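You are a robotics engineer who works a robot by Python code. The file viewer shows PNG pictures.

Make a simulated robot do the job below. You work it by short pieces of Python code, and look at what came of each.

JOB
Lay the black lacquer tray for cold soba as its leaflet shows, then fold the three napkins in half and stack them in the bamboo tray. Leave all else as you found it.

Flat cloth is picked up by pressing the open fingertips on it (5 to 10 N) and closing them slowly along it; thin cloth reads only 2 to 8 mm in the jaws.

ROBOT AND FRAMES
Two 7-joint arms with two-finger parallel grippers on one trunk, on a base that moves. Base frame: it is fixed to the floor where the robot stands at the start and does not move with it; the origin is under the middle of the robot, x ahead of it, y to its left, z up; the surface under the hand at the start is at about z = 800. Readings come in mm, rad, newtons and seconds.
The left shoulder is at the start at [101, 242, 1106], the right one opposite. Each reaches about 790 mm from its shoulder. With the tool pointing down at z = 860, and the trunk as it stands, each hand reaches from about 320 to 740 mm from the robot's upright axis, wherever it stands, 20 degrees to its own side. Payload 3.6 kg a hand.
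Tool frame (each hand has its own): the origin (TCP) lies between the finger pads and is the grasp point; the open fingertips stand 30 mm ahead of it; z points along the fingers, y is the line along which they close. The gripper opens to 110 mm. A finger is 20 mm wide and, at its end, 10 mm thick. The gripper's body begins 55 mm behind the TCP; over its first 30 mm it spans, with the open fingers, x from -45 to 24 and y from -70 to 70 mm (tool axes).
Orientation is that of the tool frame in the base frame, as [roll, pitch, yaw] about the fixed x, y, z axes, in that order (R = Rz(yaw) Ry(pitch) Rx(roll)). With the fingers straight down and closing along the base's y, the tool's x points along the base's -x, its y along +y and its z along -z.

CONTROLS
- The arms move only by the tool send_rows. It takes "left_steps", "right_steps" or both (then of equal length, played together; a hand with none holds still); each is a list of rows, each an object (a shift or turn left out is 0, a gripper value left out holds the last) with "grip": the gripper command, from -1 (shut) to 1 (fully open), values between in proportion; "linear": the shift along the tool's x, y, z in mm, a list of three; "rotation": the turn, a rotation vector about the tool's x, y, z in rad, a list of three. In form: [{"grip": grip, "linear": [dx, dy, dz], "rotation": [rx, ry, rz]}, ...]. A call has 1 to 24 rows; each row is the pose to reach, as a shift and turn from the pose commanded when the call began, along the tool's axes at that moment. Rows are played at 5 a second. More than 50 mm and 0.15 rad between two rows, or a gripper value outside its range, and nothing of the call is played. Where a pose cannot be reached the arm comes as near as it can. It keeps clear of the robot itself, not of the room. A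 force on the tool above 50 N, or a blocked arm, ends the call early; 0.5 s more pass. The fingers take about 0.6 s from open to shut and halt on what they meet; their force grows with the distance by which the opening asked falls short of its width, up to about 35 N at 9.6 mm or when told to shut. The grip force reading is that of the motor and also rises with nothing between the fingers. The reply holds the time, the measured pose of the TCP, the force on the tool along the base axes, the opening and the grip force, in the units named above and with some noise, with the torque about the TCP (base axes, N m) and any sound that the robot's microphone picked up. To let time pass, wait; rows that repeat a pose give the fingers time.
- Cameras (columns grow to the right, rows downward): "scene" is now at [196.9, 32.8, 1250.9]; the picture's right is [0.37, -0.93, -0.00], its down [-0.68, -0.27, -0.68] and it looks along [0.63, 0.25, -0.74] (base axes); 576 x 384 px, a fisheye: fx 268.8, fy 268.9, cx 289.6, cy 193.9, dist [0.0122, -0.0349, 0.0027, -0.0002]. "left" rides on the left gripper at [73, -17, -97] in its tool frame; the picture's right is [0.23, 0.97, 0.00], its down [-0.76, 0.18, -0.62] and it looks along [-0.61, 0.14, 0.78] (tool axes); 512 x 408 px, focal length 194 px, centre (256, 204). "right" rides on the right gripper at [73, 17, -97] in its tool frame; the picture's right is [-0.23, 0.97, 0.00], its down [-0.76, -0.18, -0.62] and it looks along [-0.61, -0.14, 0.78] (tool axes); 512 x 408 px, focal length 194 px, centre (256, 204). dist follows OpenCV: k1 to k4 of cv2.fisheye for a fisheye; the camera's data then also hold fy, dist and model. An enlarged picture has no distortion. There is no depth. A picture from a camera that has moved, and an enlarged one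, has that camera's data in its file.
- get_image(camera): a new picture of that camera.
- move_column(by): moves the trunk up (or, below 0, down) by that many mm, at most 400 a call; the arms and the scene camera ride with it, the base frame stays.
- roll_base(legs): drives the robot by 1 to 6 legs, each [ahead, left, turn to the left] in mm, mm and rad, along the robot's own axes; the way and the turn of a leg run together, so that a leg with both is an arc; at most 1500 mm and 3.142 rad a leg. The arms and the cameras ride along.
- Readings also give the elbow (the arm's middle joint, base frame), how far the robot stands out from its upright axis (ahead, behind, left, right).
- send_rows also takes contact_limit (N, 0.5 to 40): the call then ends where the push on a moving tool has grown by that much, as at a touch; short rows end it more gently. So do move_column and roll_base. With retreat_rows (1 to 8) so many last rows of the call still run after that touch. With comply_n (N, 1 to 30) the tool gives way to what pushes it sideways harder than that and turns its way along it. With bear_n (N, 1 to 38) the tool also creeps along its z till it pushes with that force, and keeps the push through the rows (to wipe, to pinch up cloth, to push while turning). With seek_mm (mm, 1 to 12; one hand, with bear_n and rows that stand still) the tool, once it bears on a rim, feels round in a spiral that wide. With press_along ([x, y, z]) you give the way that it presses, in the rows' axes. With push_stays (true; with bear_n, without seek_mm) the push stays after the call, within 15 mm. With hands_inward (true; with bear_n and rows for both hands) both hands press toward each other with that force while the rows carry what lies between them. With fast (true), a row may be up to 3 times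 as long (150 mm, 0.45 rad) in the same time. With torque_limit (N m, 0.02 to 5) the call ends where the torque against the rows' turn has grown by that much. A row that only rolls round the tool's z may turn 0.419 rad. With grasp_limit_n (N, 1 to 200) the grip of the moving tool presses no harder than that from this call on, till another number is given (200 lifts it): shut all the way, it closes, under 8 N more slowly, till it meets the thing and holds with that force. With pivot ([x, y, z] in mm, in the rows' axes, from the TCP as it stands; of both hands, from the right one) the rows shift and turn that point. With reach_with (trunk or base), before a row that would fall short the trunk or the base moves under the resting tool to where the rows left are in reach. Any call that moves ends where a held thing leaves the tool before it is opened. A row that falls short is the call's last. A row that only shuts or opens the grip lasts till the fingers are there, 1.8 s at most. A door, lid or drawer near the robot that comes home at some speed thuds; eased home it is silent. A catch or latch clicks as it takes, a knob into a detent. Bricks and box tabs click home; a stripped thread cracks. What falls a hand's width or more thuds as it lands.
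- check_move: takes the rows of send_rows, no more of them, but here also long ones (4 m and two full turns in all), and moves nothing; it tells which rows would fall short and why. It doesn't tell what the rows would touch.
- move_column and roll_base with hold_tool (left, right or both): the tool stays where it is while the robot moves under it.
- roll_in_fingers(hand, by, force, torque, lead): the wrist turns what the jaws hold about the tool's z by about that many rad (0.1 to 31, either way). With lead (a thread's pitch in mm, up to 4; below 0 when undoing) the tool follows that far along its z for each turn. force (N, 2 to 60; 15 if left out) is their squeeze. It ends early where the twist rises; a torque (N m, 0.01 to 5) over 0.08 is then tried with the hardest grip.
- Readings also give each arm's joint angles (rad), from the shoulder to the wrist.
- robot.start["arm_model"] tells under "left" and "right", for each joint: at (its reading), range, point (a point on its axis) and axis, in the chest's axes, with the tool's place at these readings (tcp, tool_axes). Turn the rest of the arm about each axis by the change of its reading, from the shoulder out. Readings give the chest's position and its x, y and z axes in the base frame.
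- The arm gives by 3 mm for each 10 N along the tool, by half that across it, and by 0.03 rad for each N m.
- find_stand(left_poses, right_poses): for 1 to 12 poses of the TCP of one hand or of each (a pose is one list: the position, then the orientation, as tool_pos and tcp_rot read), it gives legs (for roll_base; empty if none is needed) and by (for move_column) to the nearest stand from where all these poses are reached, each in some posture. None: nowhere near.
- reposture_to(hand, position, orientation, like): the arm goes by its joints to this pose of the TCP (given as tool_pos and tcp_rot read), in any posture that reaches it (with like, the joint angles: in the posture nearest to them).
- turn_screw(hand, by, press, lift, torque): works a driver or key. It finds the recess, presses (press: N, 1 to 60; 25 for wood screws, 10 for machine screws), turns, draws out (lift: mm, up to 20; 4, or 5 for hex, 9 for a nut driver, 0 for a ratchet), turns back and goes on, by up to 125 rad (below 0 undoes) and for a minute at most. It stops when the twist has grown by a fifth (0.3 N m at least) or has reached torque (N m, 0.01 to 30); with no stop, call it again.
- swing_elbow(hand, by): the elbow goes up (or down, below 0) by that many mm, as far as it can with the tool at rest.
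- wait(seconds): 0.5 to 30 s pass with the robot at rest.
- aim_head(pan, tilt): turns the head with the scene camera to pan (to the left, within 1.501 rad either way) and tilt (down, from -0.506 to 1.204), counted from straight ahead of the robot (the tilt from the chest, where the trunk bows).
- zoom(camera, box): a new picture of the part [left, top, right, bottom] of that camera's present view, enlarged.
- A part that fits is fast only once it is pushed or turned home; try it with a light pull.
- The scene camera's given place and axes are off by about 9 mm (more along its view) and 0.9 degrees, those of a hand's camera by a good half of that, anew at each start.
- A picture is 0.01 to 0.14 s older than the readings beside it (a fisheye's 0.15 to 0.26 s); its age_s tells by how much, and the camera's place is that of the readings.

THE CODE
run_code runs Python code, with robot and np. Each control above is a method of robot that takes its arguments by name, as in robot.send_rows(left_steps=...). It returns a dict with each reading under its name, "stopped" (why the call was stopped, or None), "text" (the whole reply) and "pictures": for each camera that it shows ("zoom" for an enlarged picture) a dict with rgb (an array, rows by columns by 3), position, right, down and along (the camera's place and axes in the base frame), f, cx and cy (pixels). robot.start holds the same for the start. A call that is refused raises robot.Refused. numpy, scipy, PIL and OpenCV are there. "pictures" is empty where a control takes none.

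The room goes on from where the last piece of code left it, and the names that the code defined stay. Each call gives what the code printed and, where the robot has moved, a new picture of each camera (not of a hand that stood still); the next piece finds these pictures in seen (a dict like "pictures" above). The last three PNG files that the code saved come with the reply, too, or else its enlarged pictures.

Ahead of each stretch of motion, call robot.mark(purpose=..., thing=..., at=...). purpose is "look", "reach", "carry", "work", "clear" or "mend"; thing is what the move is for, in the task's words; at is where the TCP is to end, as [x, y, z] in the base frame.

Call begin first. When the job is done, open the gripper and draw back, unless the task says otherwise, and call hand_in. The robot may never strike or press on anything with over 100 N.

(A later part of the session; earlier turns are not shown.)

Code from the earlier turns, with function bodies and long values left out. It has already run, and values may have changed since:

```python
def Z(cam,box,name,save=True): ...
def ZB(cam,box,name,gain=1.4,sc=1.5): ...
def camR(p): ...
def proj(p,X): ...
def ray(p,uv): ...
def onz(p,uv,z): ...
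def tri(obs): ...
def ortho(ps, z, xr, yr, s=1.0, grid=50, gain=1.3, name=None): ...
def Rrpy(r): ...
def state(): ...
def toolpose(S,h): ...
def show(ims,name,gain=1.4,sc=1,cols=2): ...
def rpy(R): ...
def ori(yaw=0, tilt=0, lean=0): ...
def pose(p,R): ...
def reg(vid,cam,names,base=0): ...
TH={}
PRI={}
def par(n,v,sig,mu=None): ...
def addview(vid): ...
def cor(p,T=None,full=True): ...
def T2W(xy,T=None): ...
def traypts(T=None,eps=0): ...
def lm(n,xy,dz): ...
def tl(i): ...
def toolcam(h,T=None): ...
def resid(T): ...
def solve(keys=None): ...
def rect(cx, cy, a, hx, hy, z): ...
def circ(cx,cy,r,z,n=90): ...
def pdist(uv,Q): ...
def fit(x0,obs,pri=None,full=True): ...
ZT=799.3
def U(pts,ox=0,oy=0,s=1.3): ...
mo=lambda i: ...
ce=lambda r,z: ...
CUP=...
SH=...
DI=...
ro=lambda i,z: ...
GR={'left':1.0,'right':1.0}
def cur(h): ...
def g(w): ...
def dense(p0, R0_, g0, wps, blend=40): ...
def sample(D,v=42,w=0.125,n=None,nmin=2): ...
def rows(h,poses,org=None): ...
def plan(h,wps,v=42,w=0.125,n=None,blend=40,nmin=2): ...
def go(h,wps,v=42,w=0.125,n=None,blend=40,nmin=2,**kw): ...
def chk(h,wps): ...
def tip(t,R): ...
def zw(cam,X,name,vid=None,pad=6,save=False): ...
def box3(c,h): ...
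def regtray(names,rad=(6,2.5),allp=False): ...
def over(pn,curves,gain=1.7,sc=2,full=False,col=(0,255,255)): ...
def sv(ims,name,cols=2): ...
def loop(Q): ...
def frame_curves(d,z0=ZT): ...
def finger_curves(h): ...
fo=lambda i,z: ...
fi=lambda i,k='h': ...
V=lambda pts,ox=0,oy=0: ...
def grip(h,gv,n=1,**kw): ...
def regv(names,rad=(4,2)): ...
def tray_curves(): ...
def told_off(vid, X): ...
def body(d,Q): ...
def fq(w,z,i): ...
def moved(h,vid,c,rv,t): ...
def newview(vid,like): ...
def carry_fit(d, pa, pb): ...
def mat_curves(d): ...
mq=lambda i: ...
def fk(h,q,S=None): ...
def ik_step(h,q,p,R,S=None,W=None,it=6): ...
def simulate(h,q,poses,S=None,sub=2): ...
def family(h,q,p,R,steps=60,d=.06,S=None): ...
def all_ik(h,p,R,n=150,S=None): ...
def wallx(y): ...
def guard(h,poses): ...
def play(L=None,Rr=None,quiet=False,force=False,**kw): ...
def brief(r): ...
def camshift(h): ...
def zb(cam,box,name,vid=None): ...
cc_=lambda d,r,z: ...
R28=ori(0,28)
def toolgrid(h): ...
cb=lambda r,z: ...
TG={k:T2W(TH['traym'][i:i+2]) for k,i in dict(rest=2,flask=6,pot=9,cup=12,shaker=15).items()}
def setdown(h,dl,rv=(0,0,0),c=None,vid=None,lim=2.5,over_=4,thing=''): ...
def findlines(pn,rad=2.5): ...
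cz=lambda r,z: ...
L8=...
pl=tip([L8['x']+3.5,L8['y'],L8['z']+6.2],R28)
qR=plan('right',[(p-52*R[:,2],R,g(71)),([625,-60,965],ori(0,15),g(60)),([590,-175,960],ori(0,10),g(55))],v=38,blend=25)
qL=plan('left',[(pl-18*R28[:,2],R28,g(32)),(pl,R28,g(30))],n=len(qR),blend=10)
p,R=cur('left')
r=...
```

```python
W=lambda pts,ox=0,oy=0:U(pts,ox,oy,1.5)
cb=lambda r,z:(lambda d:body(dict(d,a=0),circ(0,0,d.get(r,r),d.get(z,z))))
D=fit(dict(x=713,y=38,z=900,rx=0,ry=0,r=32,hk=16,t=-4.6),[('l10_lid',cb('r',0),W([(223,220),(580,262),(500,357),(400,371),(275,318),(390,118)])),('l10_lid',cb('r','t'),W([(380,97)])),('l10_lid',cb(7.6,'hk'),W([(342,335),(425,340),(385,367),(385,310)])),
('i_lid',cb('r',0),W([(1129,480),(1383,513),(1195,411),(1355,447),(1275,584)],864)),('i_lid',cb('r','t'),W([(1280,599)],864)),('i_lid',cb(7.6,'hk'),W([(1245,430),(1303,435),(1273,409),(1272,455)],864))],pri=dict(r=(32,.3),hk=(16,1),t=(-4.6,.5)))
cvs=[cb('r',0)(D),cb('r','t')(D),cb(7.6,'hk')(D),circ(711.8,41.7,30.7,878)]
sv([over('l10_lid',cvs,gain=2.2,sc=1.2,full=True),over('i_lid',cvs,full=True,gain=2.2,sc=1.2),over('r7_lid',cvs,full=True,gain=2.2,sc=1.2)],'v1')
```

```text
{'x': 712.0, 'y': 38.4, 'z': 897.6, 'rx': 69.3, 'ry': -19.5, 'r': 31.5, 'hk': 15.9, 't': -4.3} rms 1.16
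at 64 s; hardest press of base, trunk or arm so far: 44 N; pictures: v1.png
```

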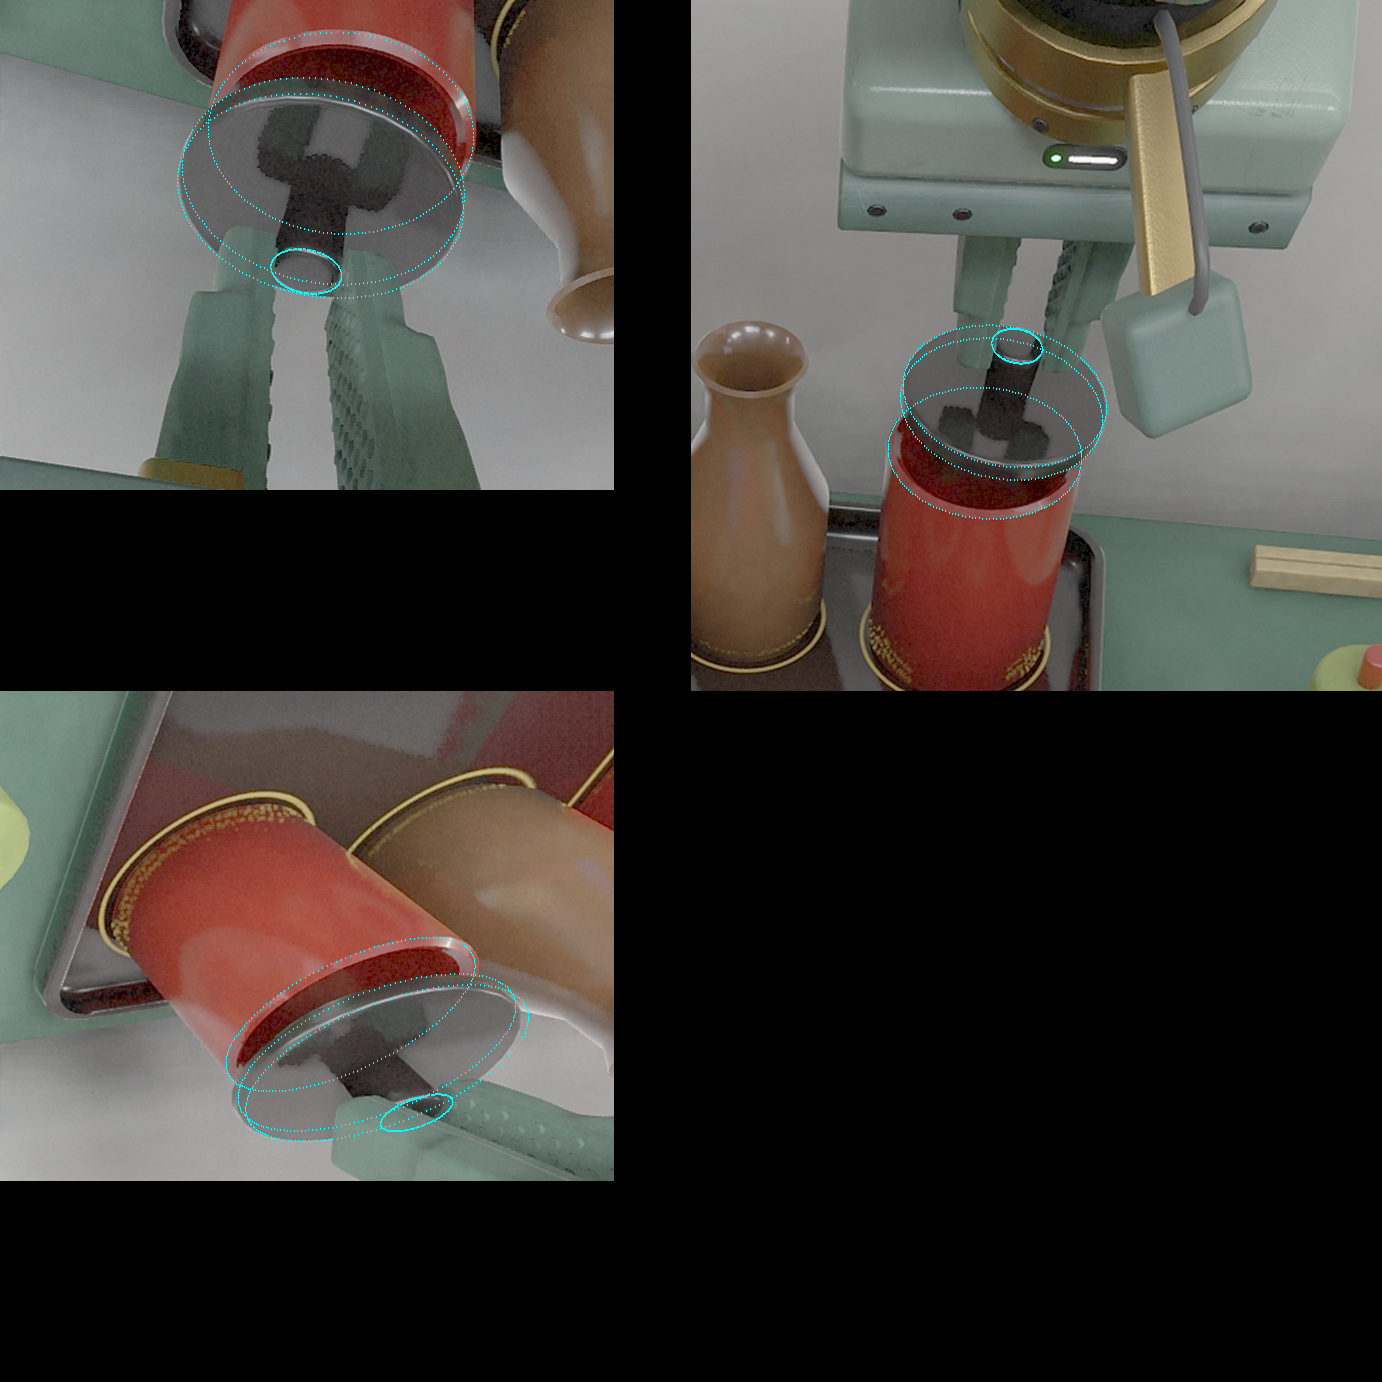

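```python
c=np.array([D['x'],D['y'],D['z']-4]); p1,R1=moved('left','L10',c,[-0.062,0.016,0],[-0.1,3.1,-15.3]); print(p1)
robot.mark(purpose="carry",thing="black lid",at=p1.round().tolist())
r=play(L=[(p1+[0,0,z],R1,-1) for z in (13,10,7,4,2,0,-1.5,-3)],contact_limit=2.5)
zw('scene',box3([712,41,890],[40,40,35]),'j_lid','I'); zb('right',[360,100,512,221],'r8_lid','R7'); zb('left',[170,90,350,233],'l11_lid','L11')
cvs=[circ(711.8,41.7,31.5,882.3),circ(711.8,41.7,30.7,878)]
sv([over('l11_lid',[],gain=2.2,sc=1.2),over('j_lid',cvs[:1],full=True,gain=2.2,sc=1.2),over('r8_lid',cvs[:1],full=True,gain=2.2,sc=1.2)],'v1')
```

```text
[701.734  40.644 929.315]
  guard left: elbow z 1097 ik err 0.0 joint margin 0.40 wrist-shelf 87 body-wall 73
t 66.3 stopped: stopped in row 8 (left hand): the force on the tool changed by as much as was asked; the commanded pose now lies on the row's line, as far along as the tool got
  left [701.4  40.8 931.2] z [ 0.456 -0.052 -0.888] y [ 0.001  0.998 -0.057] F [-0.3, 0.4, -0.7] T [-0.03, -0.03, 0.0] w 14.4 gf 18.7 elbow [ 473.  303. 1100.]
  right [ 590.3 -176.3  960.1] z [ 0.177  0.005 -0.984] y [-0.004  1.     0.005] F [0.1, 0.1, 0.2] T [-0.01, 0.01, 0.0] w 54.2 gf 0.1 elbow [ 361. -391. 1128.]
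at 66 s; hardest press of base, trunk or arm so far: 44 N; pictures: scene, left, v1.png
```

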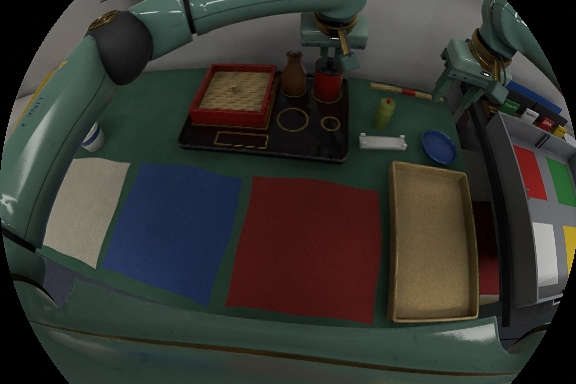

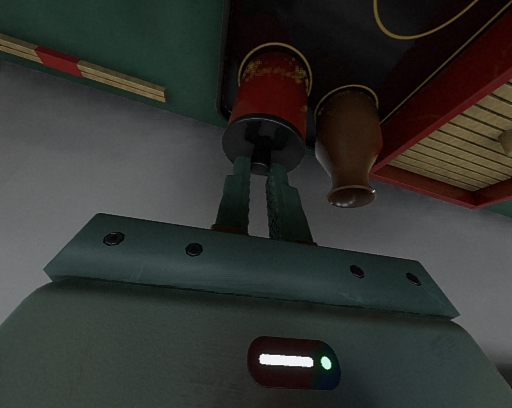

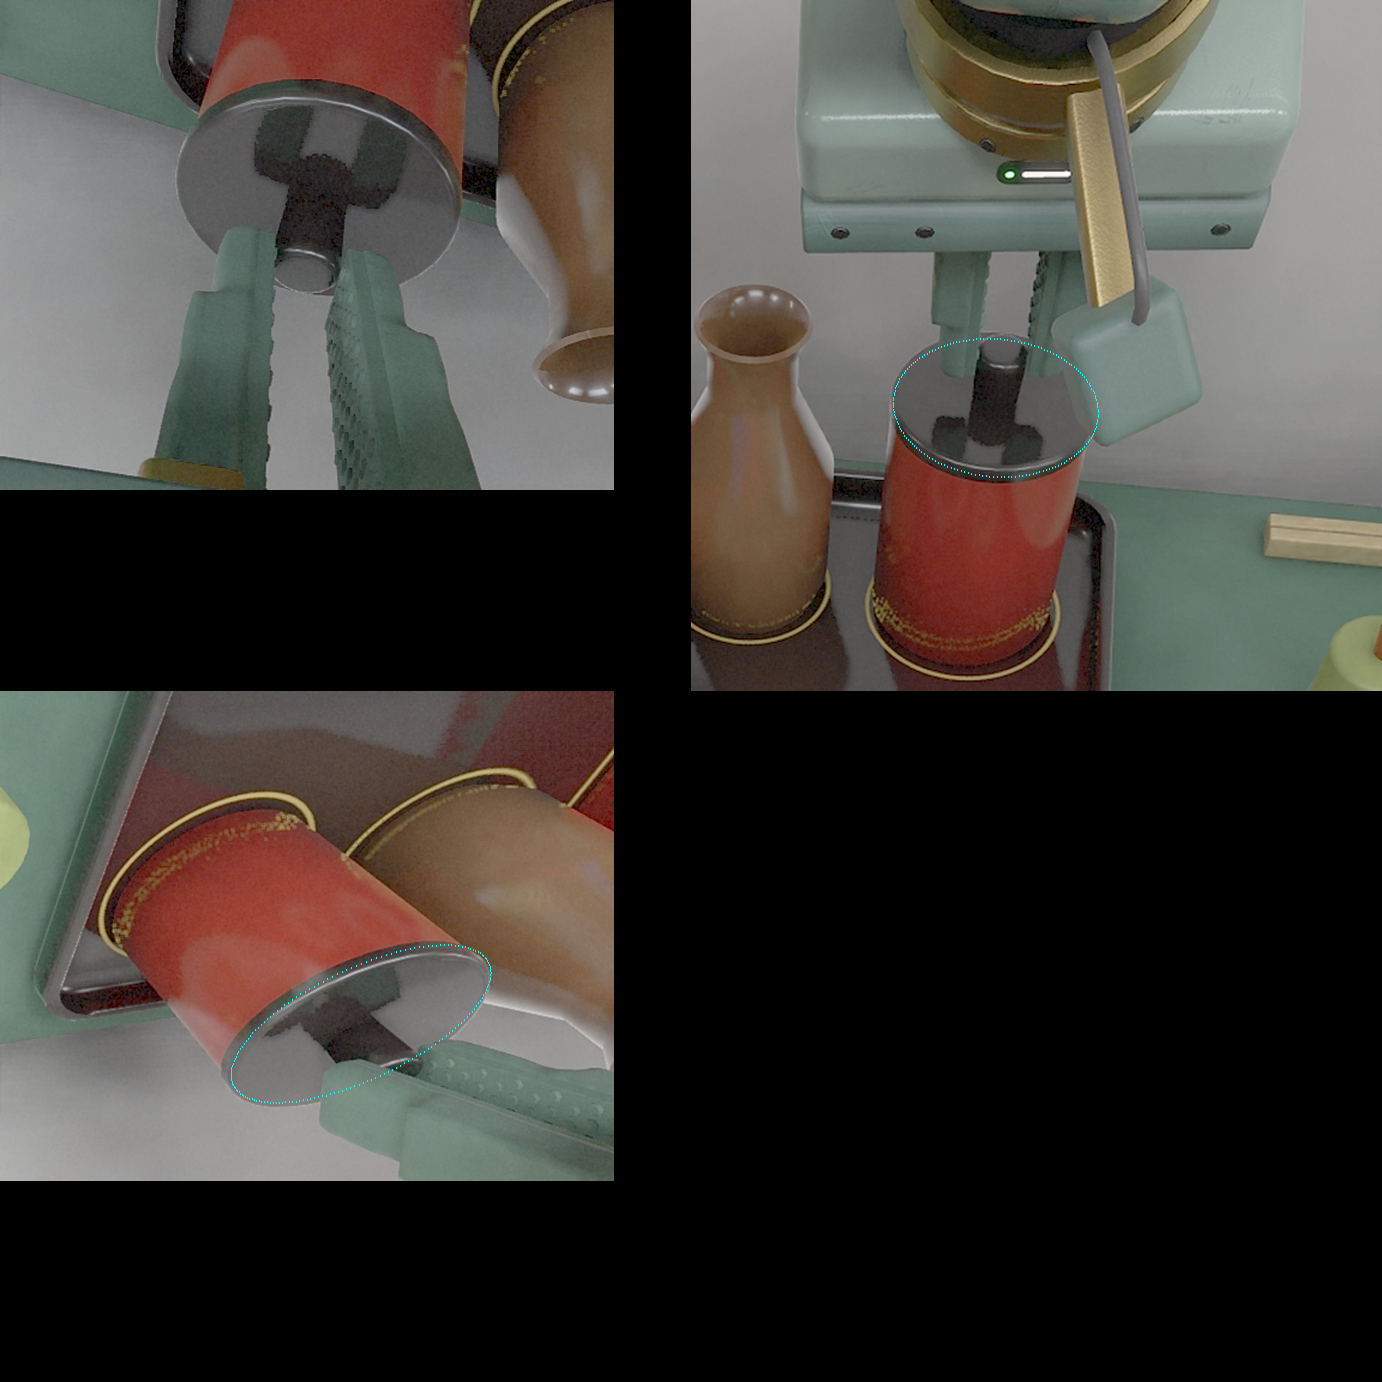

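```python
p,R=cur('left')
robot.mark(purpose="clear",thing="black lid",at=(p-35*R[:,2]).round().tolist())
r=play(L=[(p+[0,0,-.8],R,g(20)),(p+[0,0,-.8],R,g(30))],quiet=True)
offR=told_off('R7',np.array([632,-76,860.])); print(offR)
R10=ori(0,10); ps=tip(np.array([631.9+1.5,-76.1,799.3+47])-offR,R10)
offL=np.array([0.5,5,-6]); pc=tip(np.array([548.5+2,595.3,799.3+47])-offL,R10)
robot.mark(purpose="reach",thing="green shaker",at=ps.round().tolist())
p,R=cur('left')
qL=plan('left',[(p-38*R[:,2],R,g(34)),([600,200,985],ori(0,22),g(60)),(pc+[-8,-25,75],R10,g(102)),(pc+[-6,0,40],R10,g(102))],v=44,blend=35)
qR=plan('right',[(ps+[-10,-6,68],R10,g(52)),(ps+[-3,0,30],R10,g(52)),(ps,R10,g(50))],n=len(qL)-5,blend=22)
qR=[(cur('right')[0],cur('right')[1],GR['right'])]*5+qR
r=play(qL,qR)
zb('right',[150,40,370,215],'r9_b','R9'); newview('R9','R7'); zb('left',[110,10,400,241],'l12_cup','L12')
zw('scene',box3([712,41,890],[40,40,35]),'k_lid','I')
sv([over('r9_b',[cc_(SH,SH['r'],SH['h']),cc_(SH,SH['rb'],0)],full=True,sc=1.5),over('k_lid',cvs[:1],full=True,gain=2.2,sc=1.2)],'v1')
sv([over('l12_cup',[circ(548.5-.5,595.3-5,39.2,ZT+6+62.3),circ(548.5-.5,595.3-5,27.2,ZT+6)])],'v2')
```

```text
guard left: elbow z 1099 ik err 0.0 joint margin 0.40 wrist-shelf 88 body-wall 73
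[3.395 1.133 2.331]
  guard left: elbow z 1103 ik err 0.0 joint margin 0.42 wrist-shelf 95 body-wall 81
  guard right: elbow z 1088 ik err 0.0 joint margin 0.62 wrist-shelf 189 body-wall 126
t 70.8 stopped: None
  left [538.2 590.7 922.2] z [ 0.175  0.001 -0.985] y [0.001 1.    0.002] F [0.0, -0.1, -0.3] T [0.03, 0.0, 0.01] w 102.2 gf 0.0 elbow [ 219.  640. 1103.]
  right [624.5 -77.1 873.6] z [ 0.175  0.002 -0.985] y [-0.005  1.     0.002] F [0.2, -0.1, 0.4] T [0.01, 0.04, 0.01] w 51.5 gf 0.1 elbow [ 427. -315. 1088.]
at 71 s; hardest press of base, trunk or arm so far: 44 N; pictures: scene, right, left, v1.png, v2.png
```

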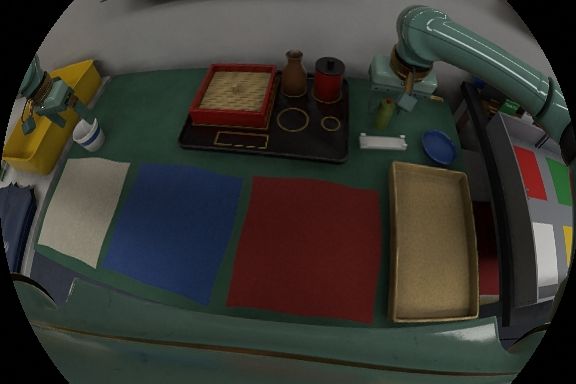

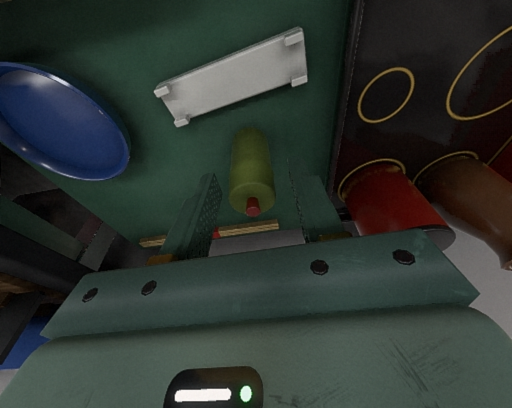

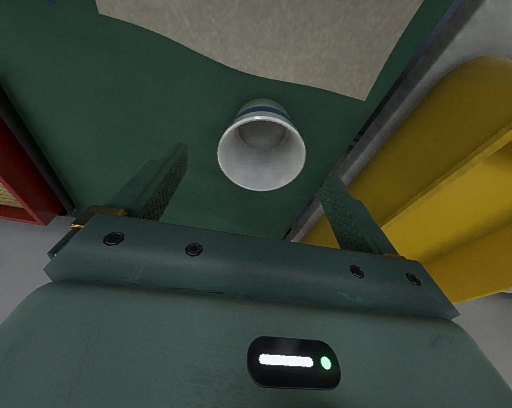

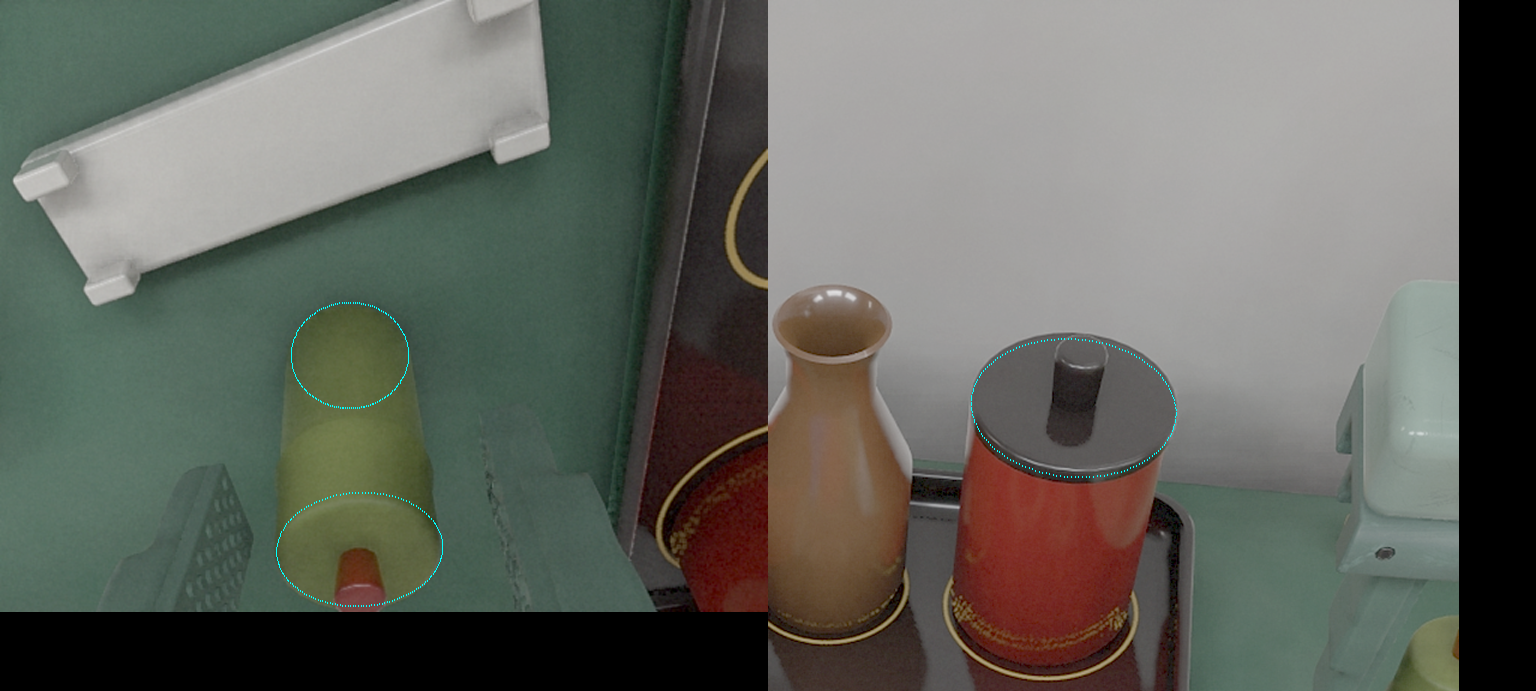

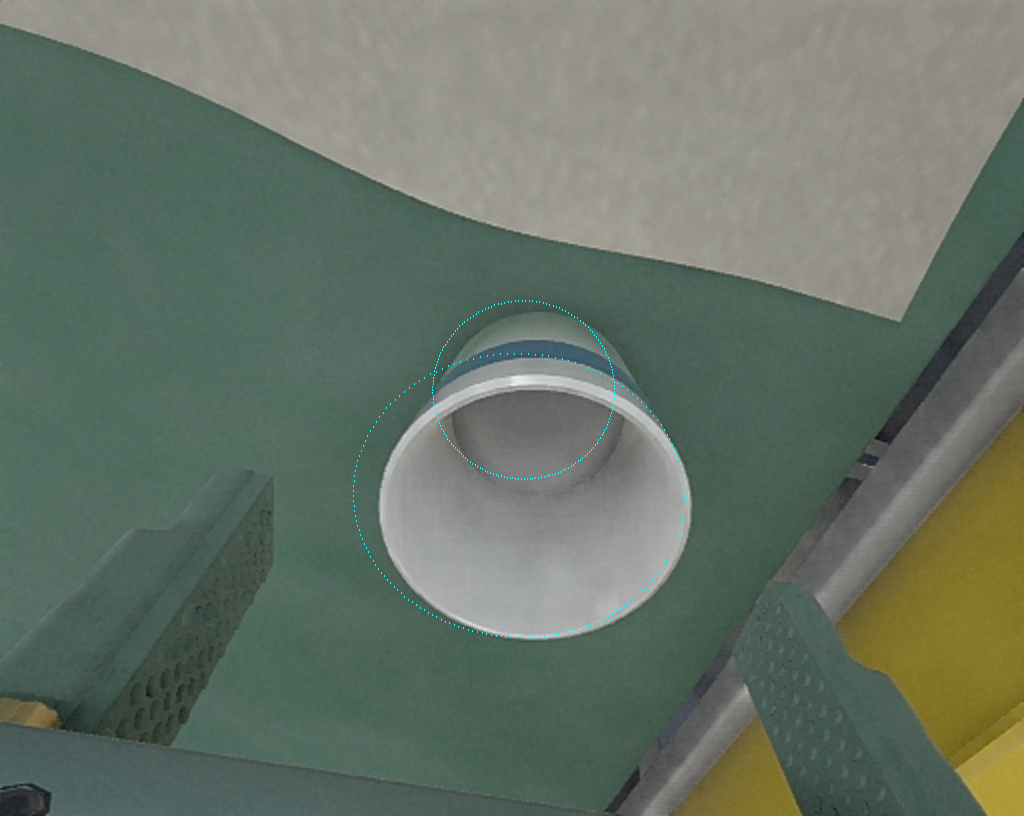

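```python
r=grip('right',-1,grasp_limit_n=15)
p,R=cur('right')
if r['right_gripper_width']>25:
    dl=TG['shaker']-[631.9,-76.1,ZT]
    robot.mark(purpose="carry",thing="green shaker",at=(p+dl).round().tolist())
    r=go('right',[(p+[0,0,34],R),(p+dl+[0,-6,30],R),(p+dl+[0.6,-0.3,12],R)],v=30,blend=16)
    zb('right',[130,0,400,215],'r10_b','R10'); zb('right',[242,0,512,215],'r10_c','R10'); newview('R10','R7'); PRI['v_R10']=(TH['v_R7'].copy(),np.array([1.5,1.5,1.5,.004,.004,.004])); regv(['r10_b','r10_c'],rad=(3,2,2))
    D=carry_fit(dict(x=631.9,y=-76.1,z=ZT,rx=0,ry=0,a=0),'r9_b','r10_b'); print(D)
    sv([over('r10_b',tray_curves()+[body(D,circ(0,0,15.7,68.6)),body(D,circ(0,0,15.1,0))],full=True)],'v1')
zw('scene',box3([548,595,830],[45,45,35]),'k_cup','I')
CUP=fit(CUP,[('a_frame',ce('r','h'),U([(132,468),(250,398),(320,433),(185,500),(180,412),(280,477)])),('a_frame',ce('rb',None),U([(265,590),(320,575),(346,538),(230,580)])),('l1_cup',ce('r','h'),U([(174,1065),(456,1090),(300,977),(400,1169),(228,1146)],0,749)),('l1_cup',ce('rb',None),U([(340,871)],0,749))])
C12=fit(dict(x=550,y=593,z=805,r=38,h=62,rb=27),[('l12_cup',cz('r','h'),V([(378,508),(692,508),(535,373),(535,640),(420,602),(645,412)])),('l12_cup',cz('rb',0),V([(540,312)]))],pri=dict(r=(CUP['r'],.4),h=(CUP['h'],.7),rb=(CUP['rb'],.7),z=(805,2)),full=False)
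```

```text
t 72.5 stopped: None
  left [537.9 590.2 922.8] z [ 0.177  0.001 -0.984] y [0.001 1.    0.002] F [0.0, 0.1, -0.4] T [0.0, 0.01, 0.01] w 102.2 gf 0.1 elbow [ 219.  640. 1103.]
  right [624.9 -76.9 873.6] z [ 0.174  0.    -0.985] y [-0.005  1.    -0.   ] F [0.4, -0.3, 0.4] T [0.06, -0.01, 0.01] w 32.8 gf 12.6 elbow [ 428. -314. 1088.]
  guard right: elbow z 1094 ik err 0.0 joint margin 0.76 wrist-shelf 130 body-wall 126
t 74.3 stopped: None
  left [537.9 590.2 922.8] z [ 0.177  0.001 -0.984] y [0.001 1.    0.002] F [0.0, 0.1, -0.4] T [-0.01, -0.01, 0.01] w 102.2 gf 0.1 elbow [ 219.  640. 1103.]
  right [610.8  31.4 890.2] z [ 0.174  0.    -0.985] y [-0.005  1.    -0.   ] F [0.4, -0.1, 0.1] T [0.01, 0.06, 0.01] w 32.8 gf 12.3 elbow [ 463. -234. 1105.]
lines [48, 49] rms 0.32 {'R10': array([-0.064,  0.428,  1.712,  0.004, -0.001, -0.003])}
{'x': np.float64(617.216074541349), 'y': np.float64(33.407985039804686), 'z': np.float64(815.6713680832878), 'rx': np.float64(0.454706870531464), 'ry': np.float64(5.026015621513391), 'a': np.float64(-0.001246947110964254)}
{'x': 548.4, 'y': 596.1, 'r': 38.1, 'h': 61.1, 'rb': 27.9} rms 1.99
{'x': 550.5, 'y': 594.7, 'z': 805.5, 'r': 38.2, 'h': 61.1, 'rb': 27.8} rms 0.43
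at 74 s; hardest press of base, trunk or arm so far: 44 N; pictures: scene, right, v1.png
```

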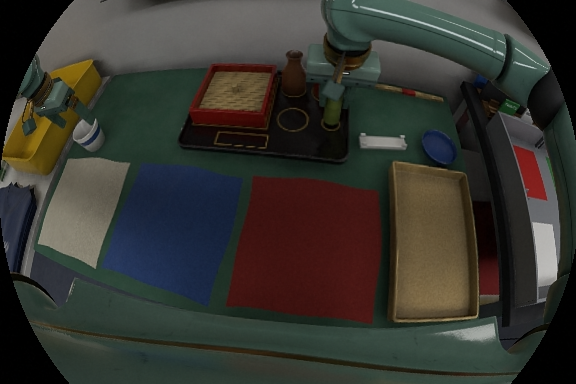

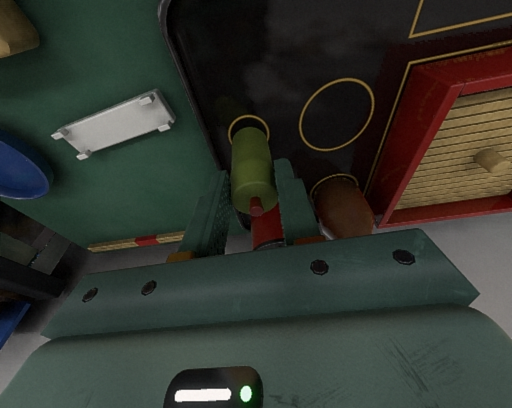

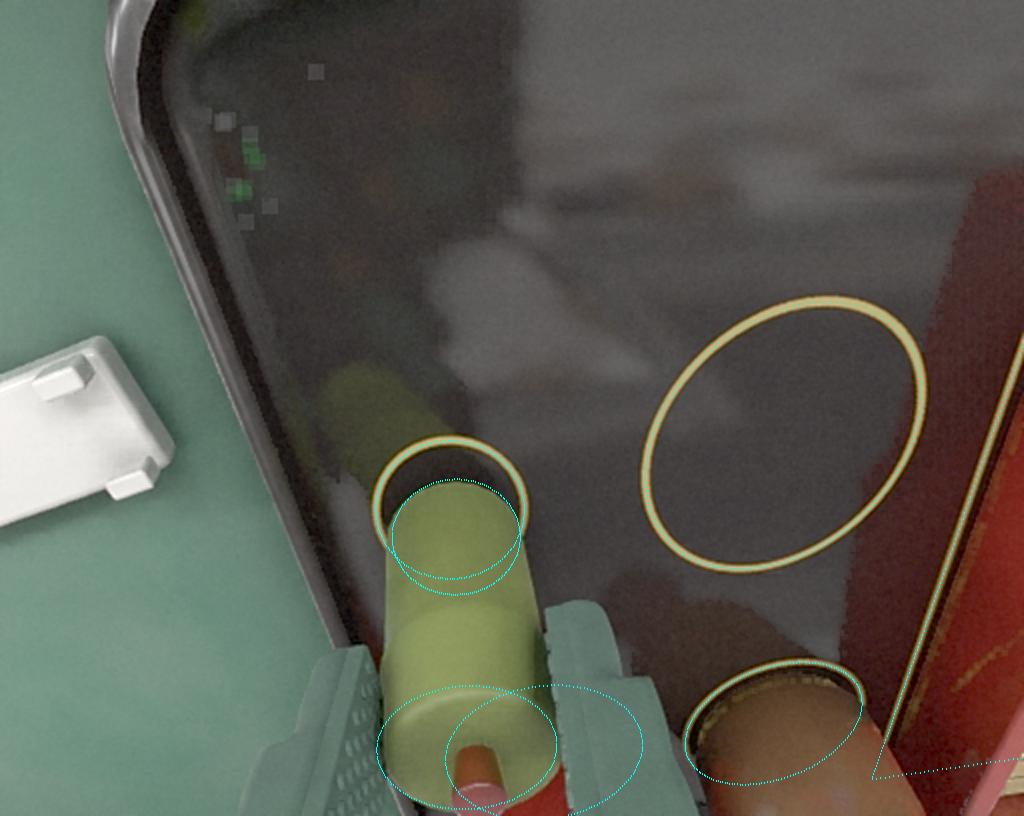

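```python
r=setdown('right',np.array([-0.2,-1.0,-12.0]),thing="green shaker",lim=2.5)
p,R=cur('right')
if r['stopped'] and abs(p[2]-878.2)<3:
    robot.mark(purpose="clear",thing="green shaker",at=(p-50*R[:,2]).round().tolist())
    r=play(Rr=[(p,R,g(40)),(p,R,g(48))],quiet=True)
    R8=ori(0,8); pd=tip(np.array([580.2+2,-205.4,799.3+5])-[2.5,1,2],R8)
    pc=tip([C12['x']+2.3,C12['y'],C12['z']+47],R10)
    robot.mark(purpose="reach",thing="blue and white cup",at=pc.round().tolist())
    p,R=cur('right')
    qR=plan('right',[(p-56*R[:,2],R,g(50)),(pd+[-5,30,85],R8,g(105)),(pd+[-5,0,50],R8,g(108))],v=40,blend=25)
    qL=plan('left',[(pc+[-3,0,20],R10,g(98)),(pc,R10,g(94))],n=len(qR),blend=10)
    r=play(qL,qR)
    zb('left',[150,70,370,245],'l13_cup','L13'); zb('right',[140,40,380,231],'r11_d','R11'); newview('R11','R7')
    sv([over('l13_cup',[cz('r','h')(C12),cz('rb',0)(C12)],sc=1.5),over('r11_d',[cc_(DI,DI['r'],DI['h'])],full=True,sc=1.5)],'v1')
```

```text
aim [610.6  30.4 878.2]
  guard right: elbow z 1094 ik err 0.0 joint margin 0.76 wrist-shelf 131 body-wall 143
t 75.8 stopped: stopped in row 5 (right hand): the force on the tool changed by as much as was asked; the commanded pose now lies on the row's line, as far along as the tool got
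  left [537.8 590.2 922.8] z [ 0.177  0.001 -0.984] y [0.001 1.    0.002] F [0.0, 0.3, -0.2] T [-0.03, 0.0, 0.01] w 102.2 gf 0.0 elbow [ 219.  640. 1103.]
  right [610.2  30.6 879.2] z [ 0.174  0.    -0.985] y [-0.005  1.    -0.   ] F [0.2, 0.0, -0.2] T [-0.01, 0.04, 0.01] w 32.8 gf 12.3 elbow [ 463. -234. 1098.]
  guard right: elbow z 1098 ik err 0.0 joint margin 0.76 wrist-shelf 131 body-wall 144
  guard left: elbow z 1096 ik err 0.0 joint margin 0.77 wrist-shelf 214 body-wall 225
  guard right: elbow z 1094 ik err 0.0 joint margin 0.56 wrist-shelf 132 body-wall 146
t 79.2 stopped: None
  left [547.8 594.3 882.2] z [ 0.173 -0.001 -0.985] y [ 0.002  1.    -0.   ] F [-0.1, 0.5, -0.4] T [-0.06, -0.02, 0.0] w 95.9 gf 0.0 elbow [ 229.  638. 1096.]
  right [ 569.4 -206.9  881.4] z [ 0.146  0.001 -0.989] y [0.006 1.    0.002] F [0.1, 0.2, -0.1] T [-0.02, 0.01, 0.0] w 106.1 gf 0.1 elbow [ 336. -410. 1095.]
at 79 s; hardest press of base, trunk or arm so far: 44 N; pictures: scene, right, left, v1.png
```

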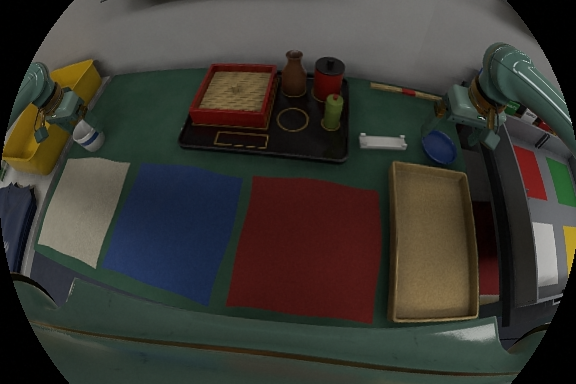

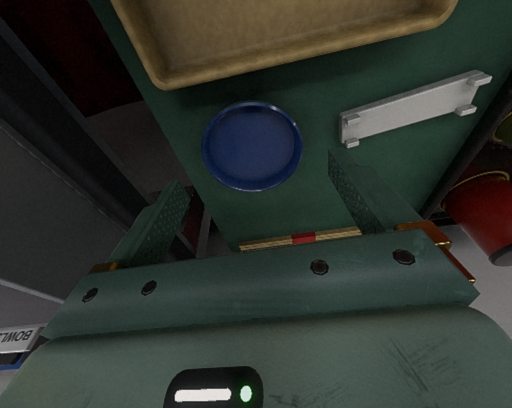

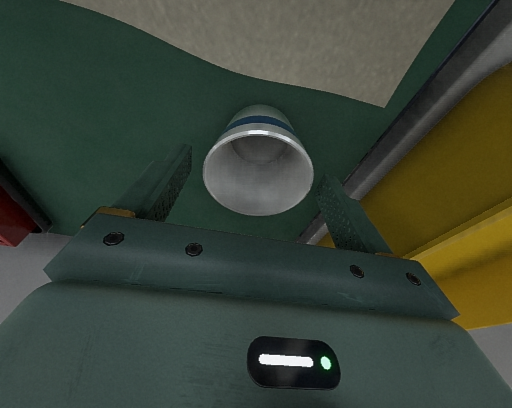

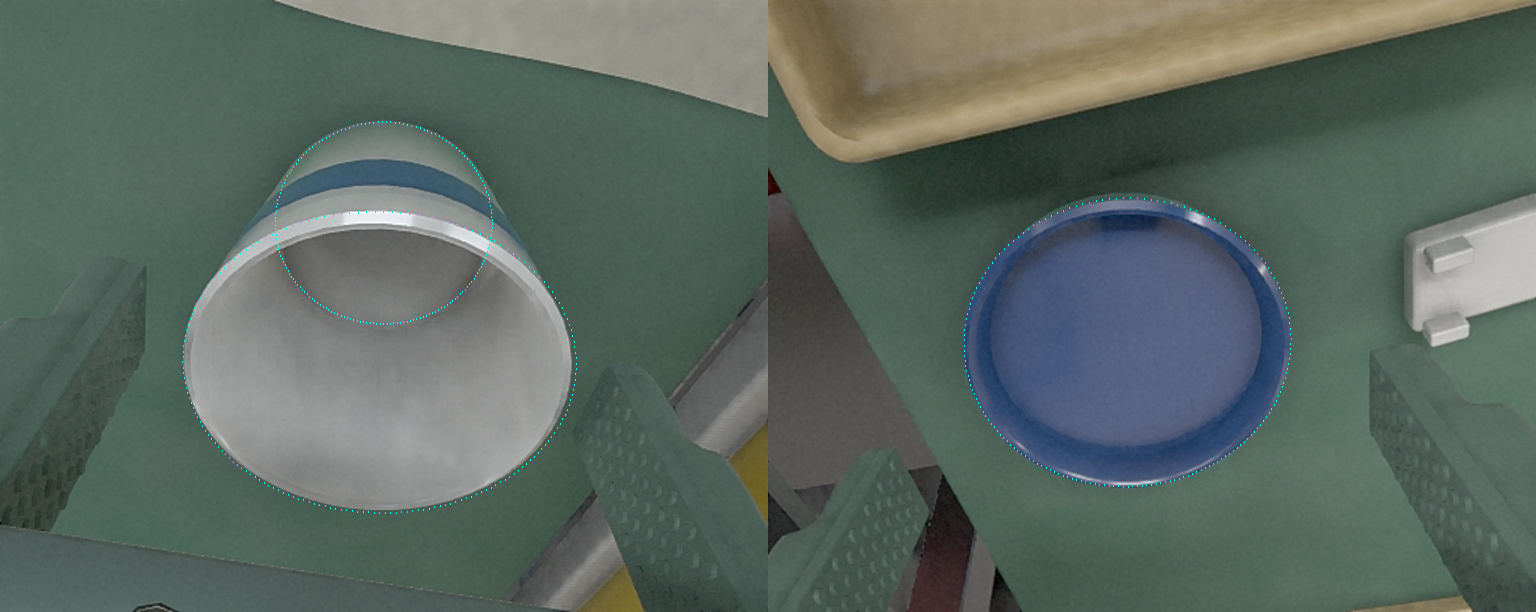

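```python
r=grip('left',-1,grasp_limit_n=16)
p,R=cur('left')
if r['left_gripper_width']>65:
    robot.mark(purpose="carry",thing="blue and white cup",at=[616,108,886])
    r=go('left',[(p+[0,-5,62],R),([575,260,952],R),([613,112,950],R),([615.8,108.5,899],R)],v=38,blend=28)
    zb('left',[150,70,370,245],'l14_cup','L14'); zb('left',[0,0,300,239],'l14_c','L14'); zb('left',[212,0,512,239],'l14_d','L14'); newview('L14','L10'); PRI['v_L14']=(TH['v_L10'].copy(),np.array([2,2,2,.006,.006,.006])); regv(['l14_c','l14_d','l14_cup'],rad=(4,3,2)); print(told_off('L14',cur('left')[0]))
    sv([over('l14_cup',tray_curves(),full=True)],'v1')
```

```text
t 80.8 stopped: None
  left [548.2 595.  882. ] z [ 0.168 -0.002 -0.986] y [ 0.002  1.    -0.002] F [0.1, 0.3, -0.3] T [-0.03, 0.02, 0.0] w 75.3 gf 13.6 elbow [ 230.  638. 1095.]
  right [ 569.5 -206.5  881.6] z [ 0.146  0.001 -0.989] y [0.006 1.    0.002] F [0.1, 0.2, -0.1] T [-0.03, 0.01, 0.01] w 106.1 gf 0.1 elbow [ 337. -410. 1095.]
  guard left: elbow z 1096 ik err 0.0 joint margin 0.53 wrist-shelf 116 body-wall 141
t 85.2 stopped: None
  left [615.8 108.6 898.4] z [ 0.176  0.002 -0.984] y [0.    1.    0.002] F [0.0, 0.3, -1.6] T [-0.02, 0.0, 0.01] w 75.3 gf 12.9 elbow [ 472.  376. 1103.]
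  right [ 569.6 -206.7  881.4] z [ 0.146  0.001 -0.989] y [0.006 1.    0.002] F [0.4, 0.3, 0.1] T [-0.04, 0.05, 0.0] w 106.1 gf 0.0 elbow [ 337. -411. 1095.]
lines [21, 49, 31] rms 0.32 {'L14': array([ 0.659, -0.362, -4.11 , -0.003,  0.01 ,  0.011])}
[ 1.425  1.826 -5.006]
at 85 s; hardest press of base, trunk or arm so far: 44 N; pictures: scene, left, v1.png
```

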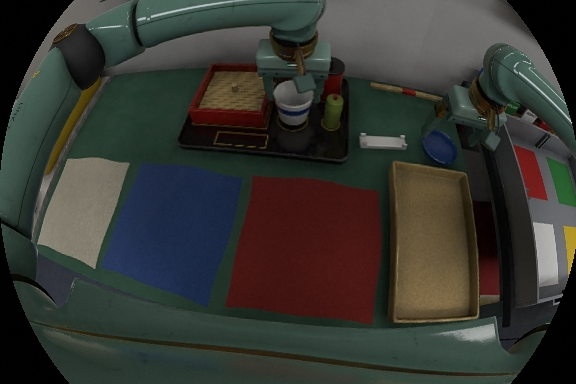

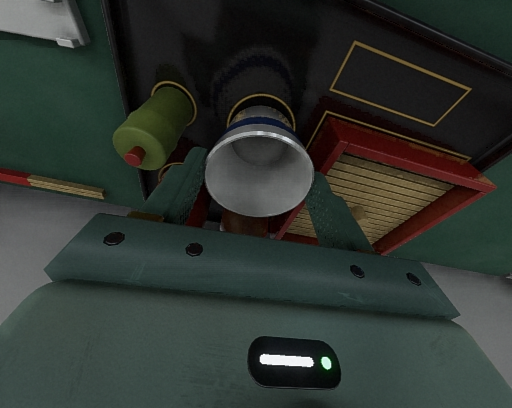

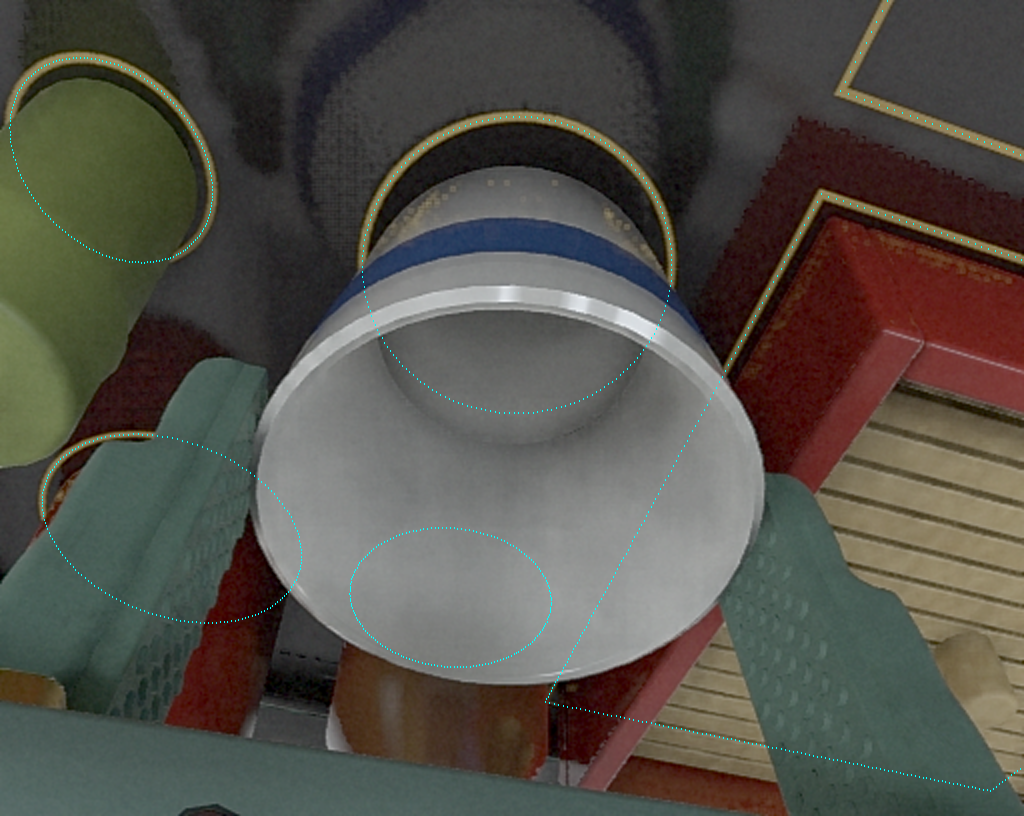

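```python
D=fit(dict(x=620,y=111,z=816,rx=0,ry=0),[('l14_cup',cb(38.0,61.1),V([(251,490),(765,490),(510,285),(510,686),(345,645),(700,335)])),('l14_cup',cb(27.8,0),V([(515,166),(460,175),(570,176)]))],pri=dict(z=(816.5,1),rx=(0,10),ry=(0,10)))
dl=TG['cup']-[D['x'],D['y'],D['z']]; print(dl)
if np.abs(dl[:2]).max()<4: r=setdown('left',dl,thing="blue and white cup",lim=3)
```

```text
{'x': 620.3, 'y': 110.4, 'z': 817.0, 'rx': -13.6, 'ry': -5.3} rms 1.78
[ -0.093   1.035 -13.345]
aim [615.707 109.635 885.055]
  guard left: elbow z 1091 ik err 0.0 joint margin 0.63 wrist-shelf 118 body-wall 141
t 86.8 stopped: stopped in row 5 (left hand): the force on the tool changed by as much as was asked; the commanded pose now lies on the row's line, as far along as the tool got
  left [615.4 109.5 887.2] z [ 0.176  0.002 -0.984] y [-0.002  1.     0.002] F [0.2, 0.4, -0.9] T [-0.02, 0.01, 0.0] w 75.3 gf 13.3 elbow [ 470.  376. 1092.]
  right [ 569.5 -206.7  881.4] z [ 0.146  0.001 -0.989] y [0.006 1.    0.002] F [0.3, 0.0, 0.2] T [0.0, 0.05, 0.01] w 106.1 gf 0.1 elbow [ 337. -410. 1096.]
at 87 s; hardest press of base, trunk or arm so far: 44 N; pictures: scene, left
```

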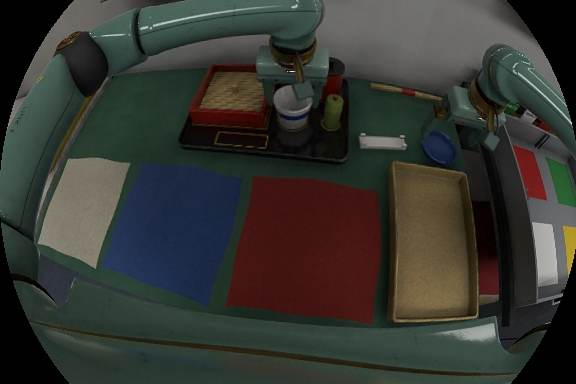

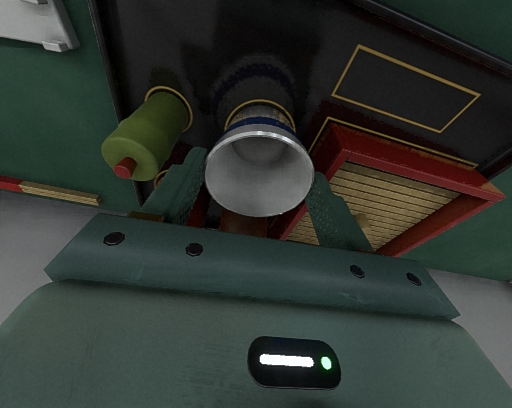

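```python
p,R=cur('left')
robot.mark(purpose="clear",thing="blue and white cup",at=[470,470,970])
r=play(L=[(p+[0,0,-1],R,-1),(p+[0,0,-1],R,g(80)),(p+[0,0,-1],R,g(85))],quiet=True)
D11=fit(dict(x=577,y=-206,z=797,r=43.3,h=20.2),[('r11_d',cz('r','h'),W([(966,345),(1289,340),(1125,200),(1125,486),(1015,447),(1245,245)],768))],pri=dict(z=(797,.5),h=(20.2,.5)),full=False)
pd=tip([D11['x']+1.9,D11['y'],D11['z']+6],R8)
robot.mark(purpose="reach",thing="blue dish",at=pd.round().tolist())
p,R=cur('left')
qL=plan('left',[(p-52*R[:,2],R,g(85)),([540,270,970],R10,g(70)),([470,470,970],ori(0,5),g(60))],v=42,blend=25)
qR=plan('right',[(pd+[-2,0,22],R8,g(104)),(pd,R8,g(102))],n=len(qL),blend=10)
r=play(qL,qR)
zb('right',[140,60,380,251],'r12_d','R12'); newview('R12','R7'); zw('scene',box3([660,75,850],[70,70,50]),'m_all','M'); zw('scene',box3([600,200,804],[60,130,0]),'m_tray','M'); regv(['m_tray','m_all'],rad=(2,))
sv([over('r12_d',[cz('r','h')(D11)],sc=1.5),over('m_all',[circ(620.2,111.4,38,803.6+61.1),circ(620.2,111.4,27.8,803.6),circ(711.8,41.7,31.5,882.3)],full=True,sc=1.5)],'v1')
```

```text
guard left: elbow z 1091 ik err 0.0 joint margin 0.63 wrist-shelf 118 body-wall 142
{'x': 577.4, 'y': -206.7, 'z': 797.0, 'r': 43.5, 'h': 20.2} rms 0.19
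  guard left: elbow z 1100 ik err 0.0 joint margin 0.31 wrist-shelf 120 body-wall 143
  guard right: elbow z 1075 ik err 0.0 joint margin 0.57 wrist-shelf 323 body-wall 169
t 90.8 stopped: None
  left [469.9 470.3 970.1] z [ 0.09  -0.005 -0.996] y [ 0.006  1.    -0.005] F [0.1, 0.2, -0.3] T [-0.02, 0.01, 0.0] w 60.1 gf 0.1 elbow [ 221.  640. 1116.]
  right [ 574.9 -206.4  832.8] z [ 0.136  0.002 -0.991] y [-0.002  1.     0.002] F [0.1, 0.1, 0.3] T [-0.02, 0.02, 0.01] w 103.0 gf 0.1 elbow [ 343. -404. 1074.]
lines [51, 40] rms 0.32 {'M': array([-0.776, -0.916,  0.069, -0.   ,  0.   , -0.001])}
at 91 s; hardest press of base, trunk or arm so far: 44 N; pictures: scene, right, left, v1.png
```

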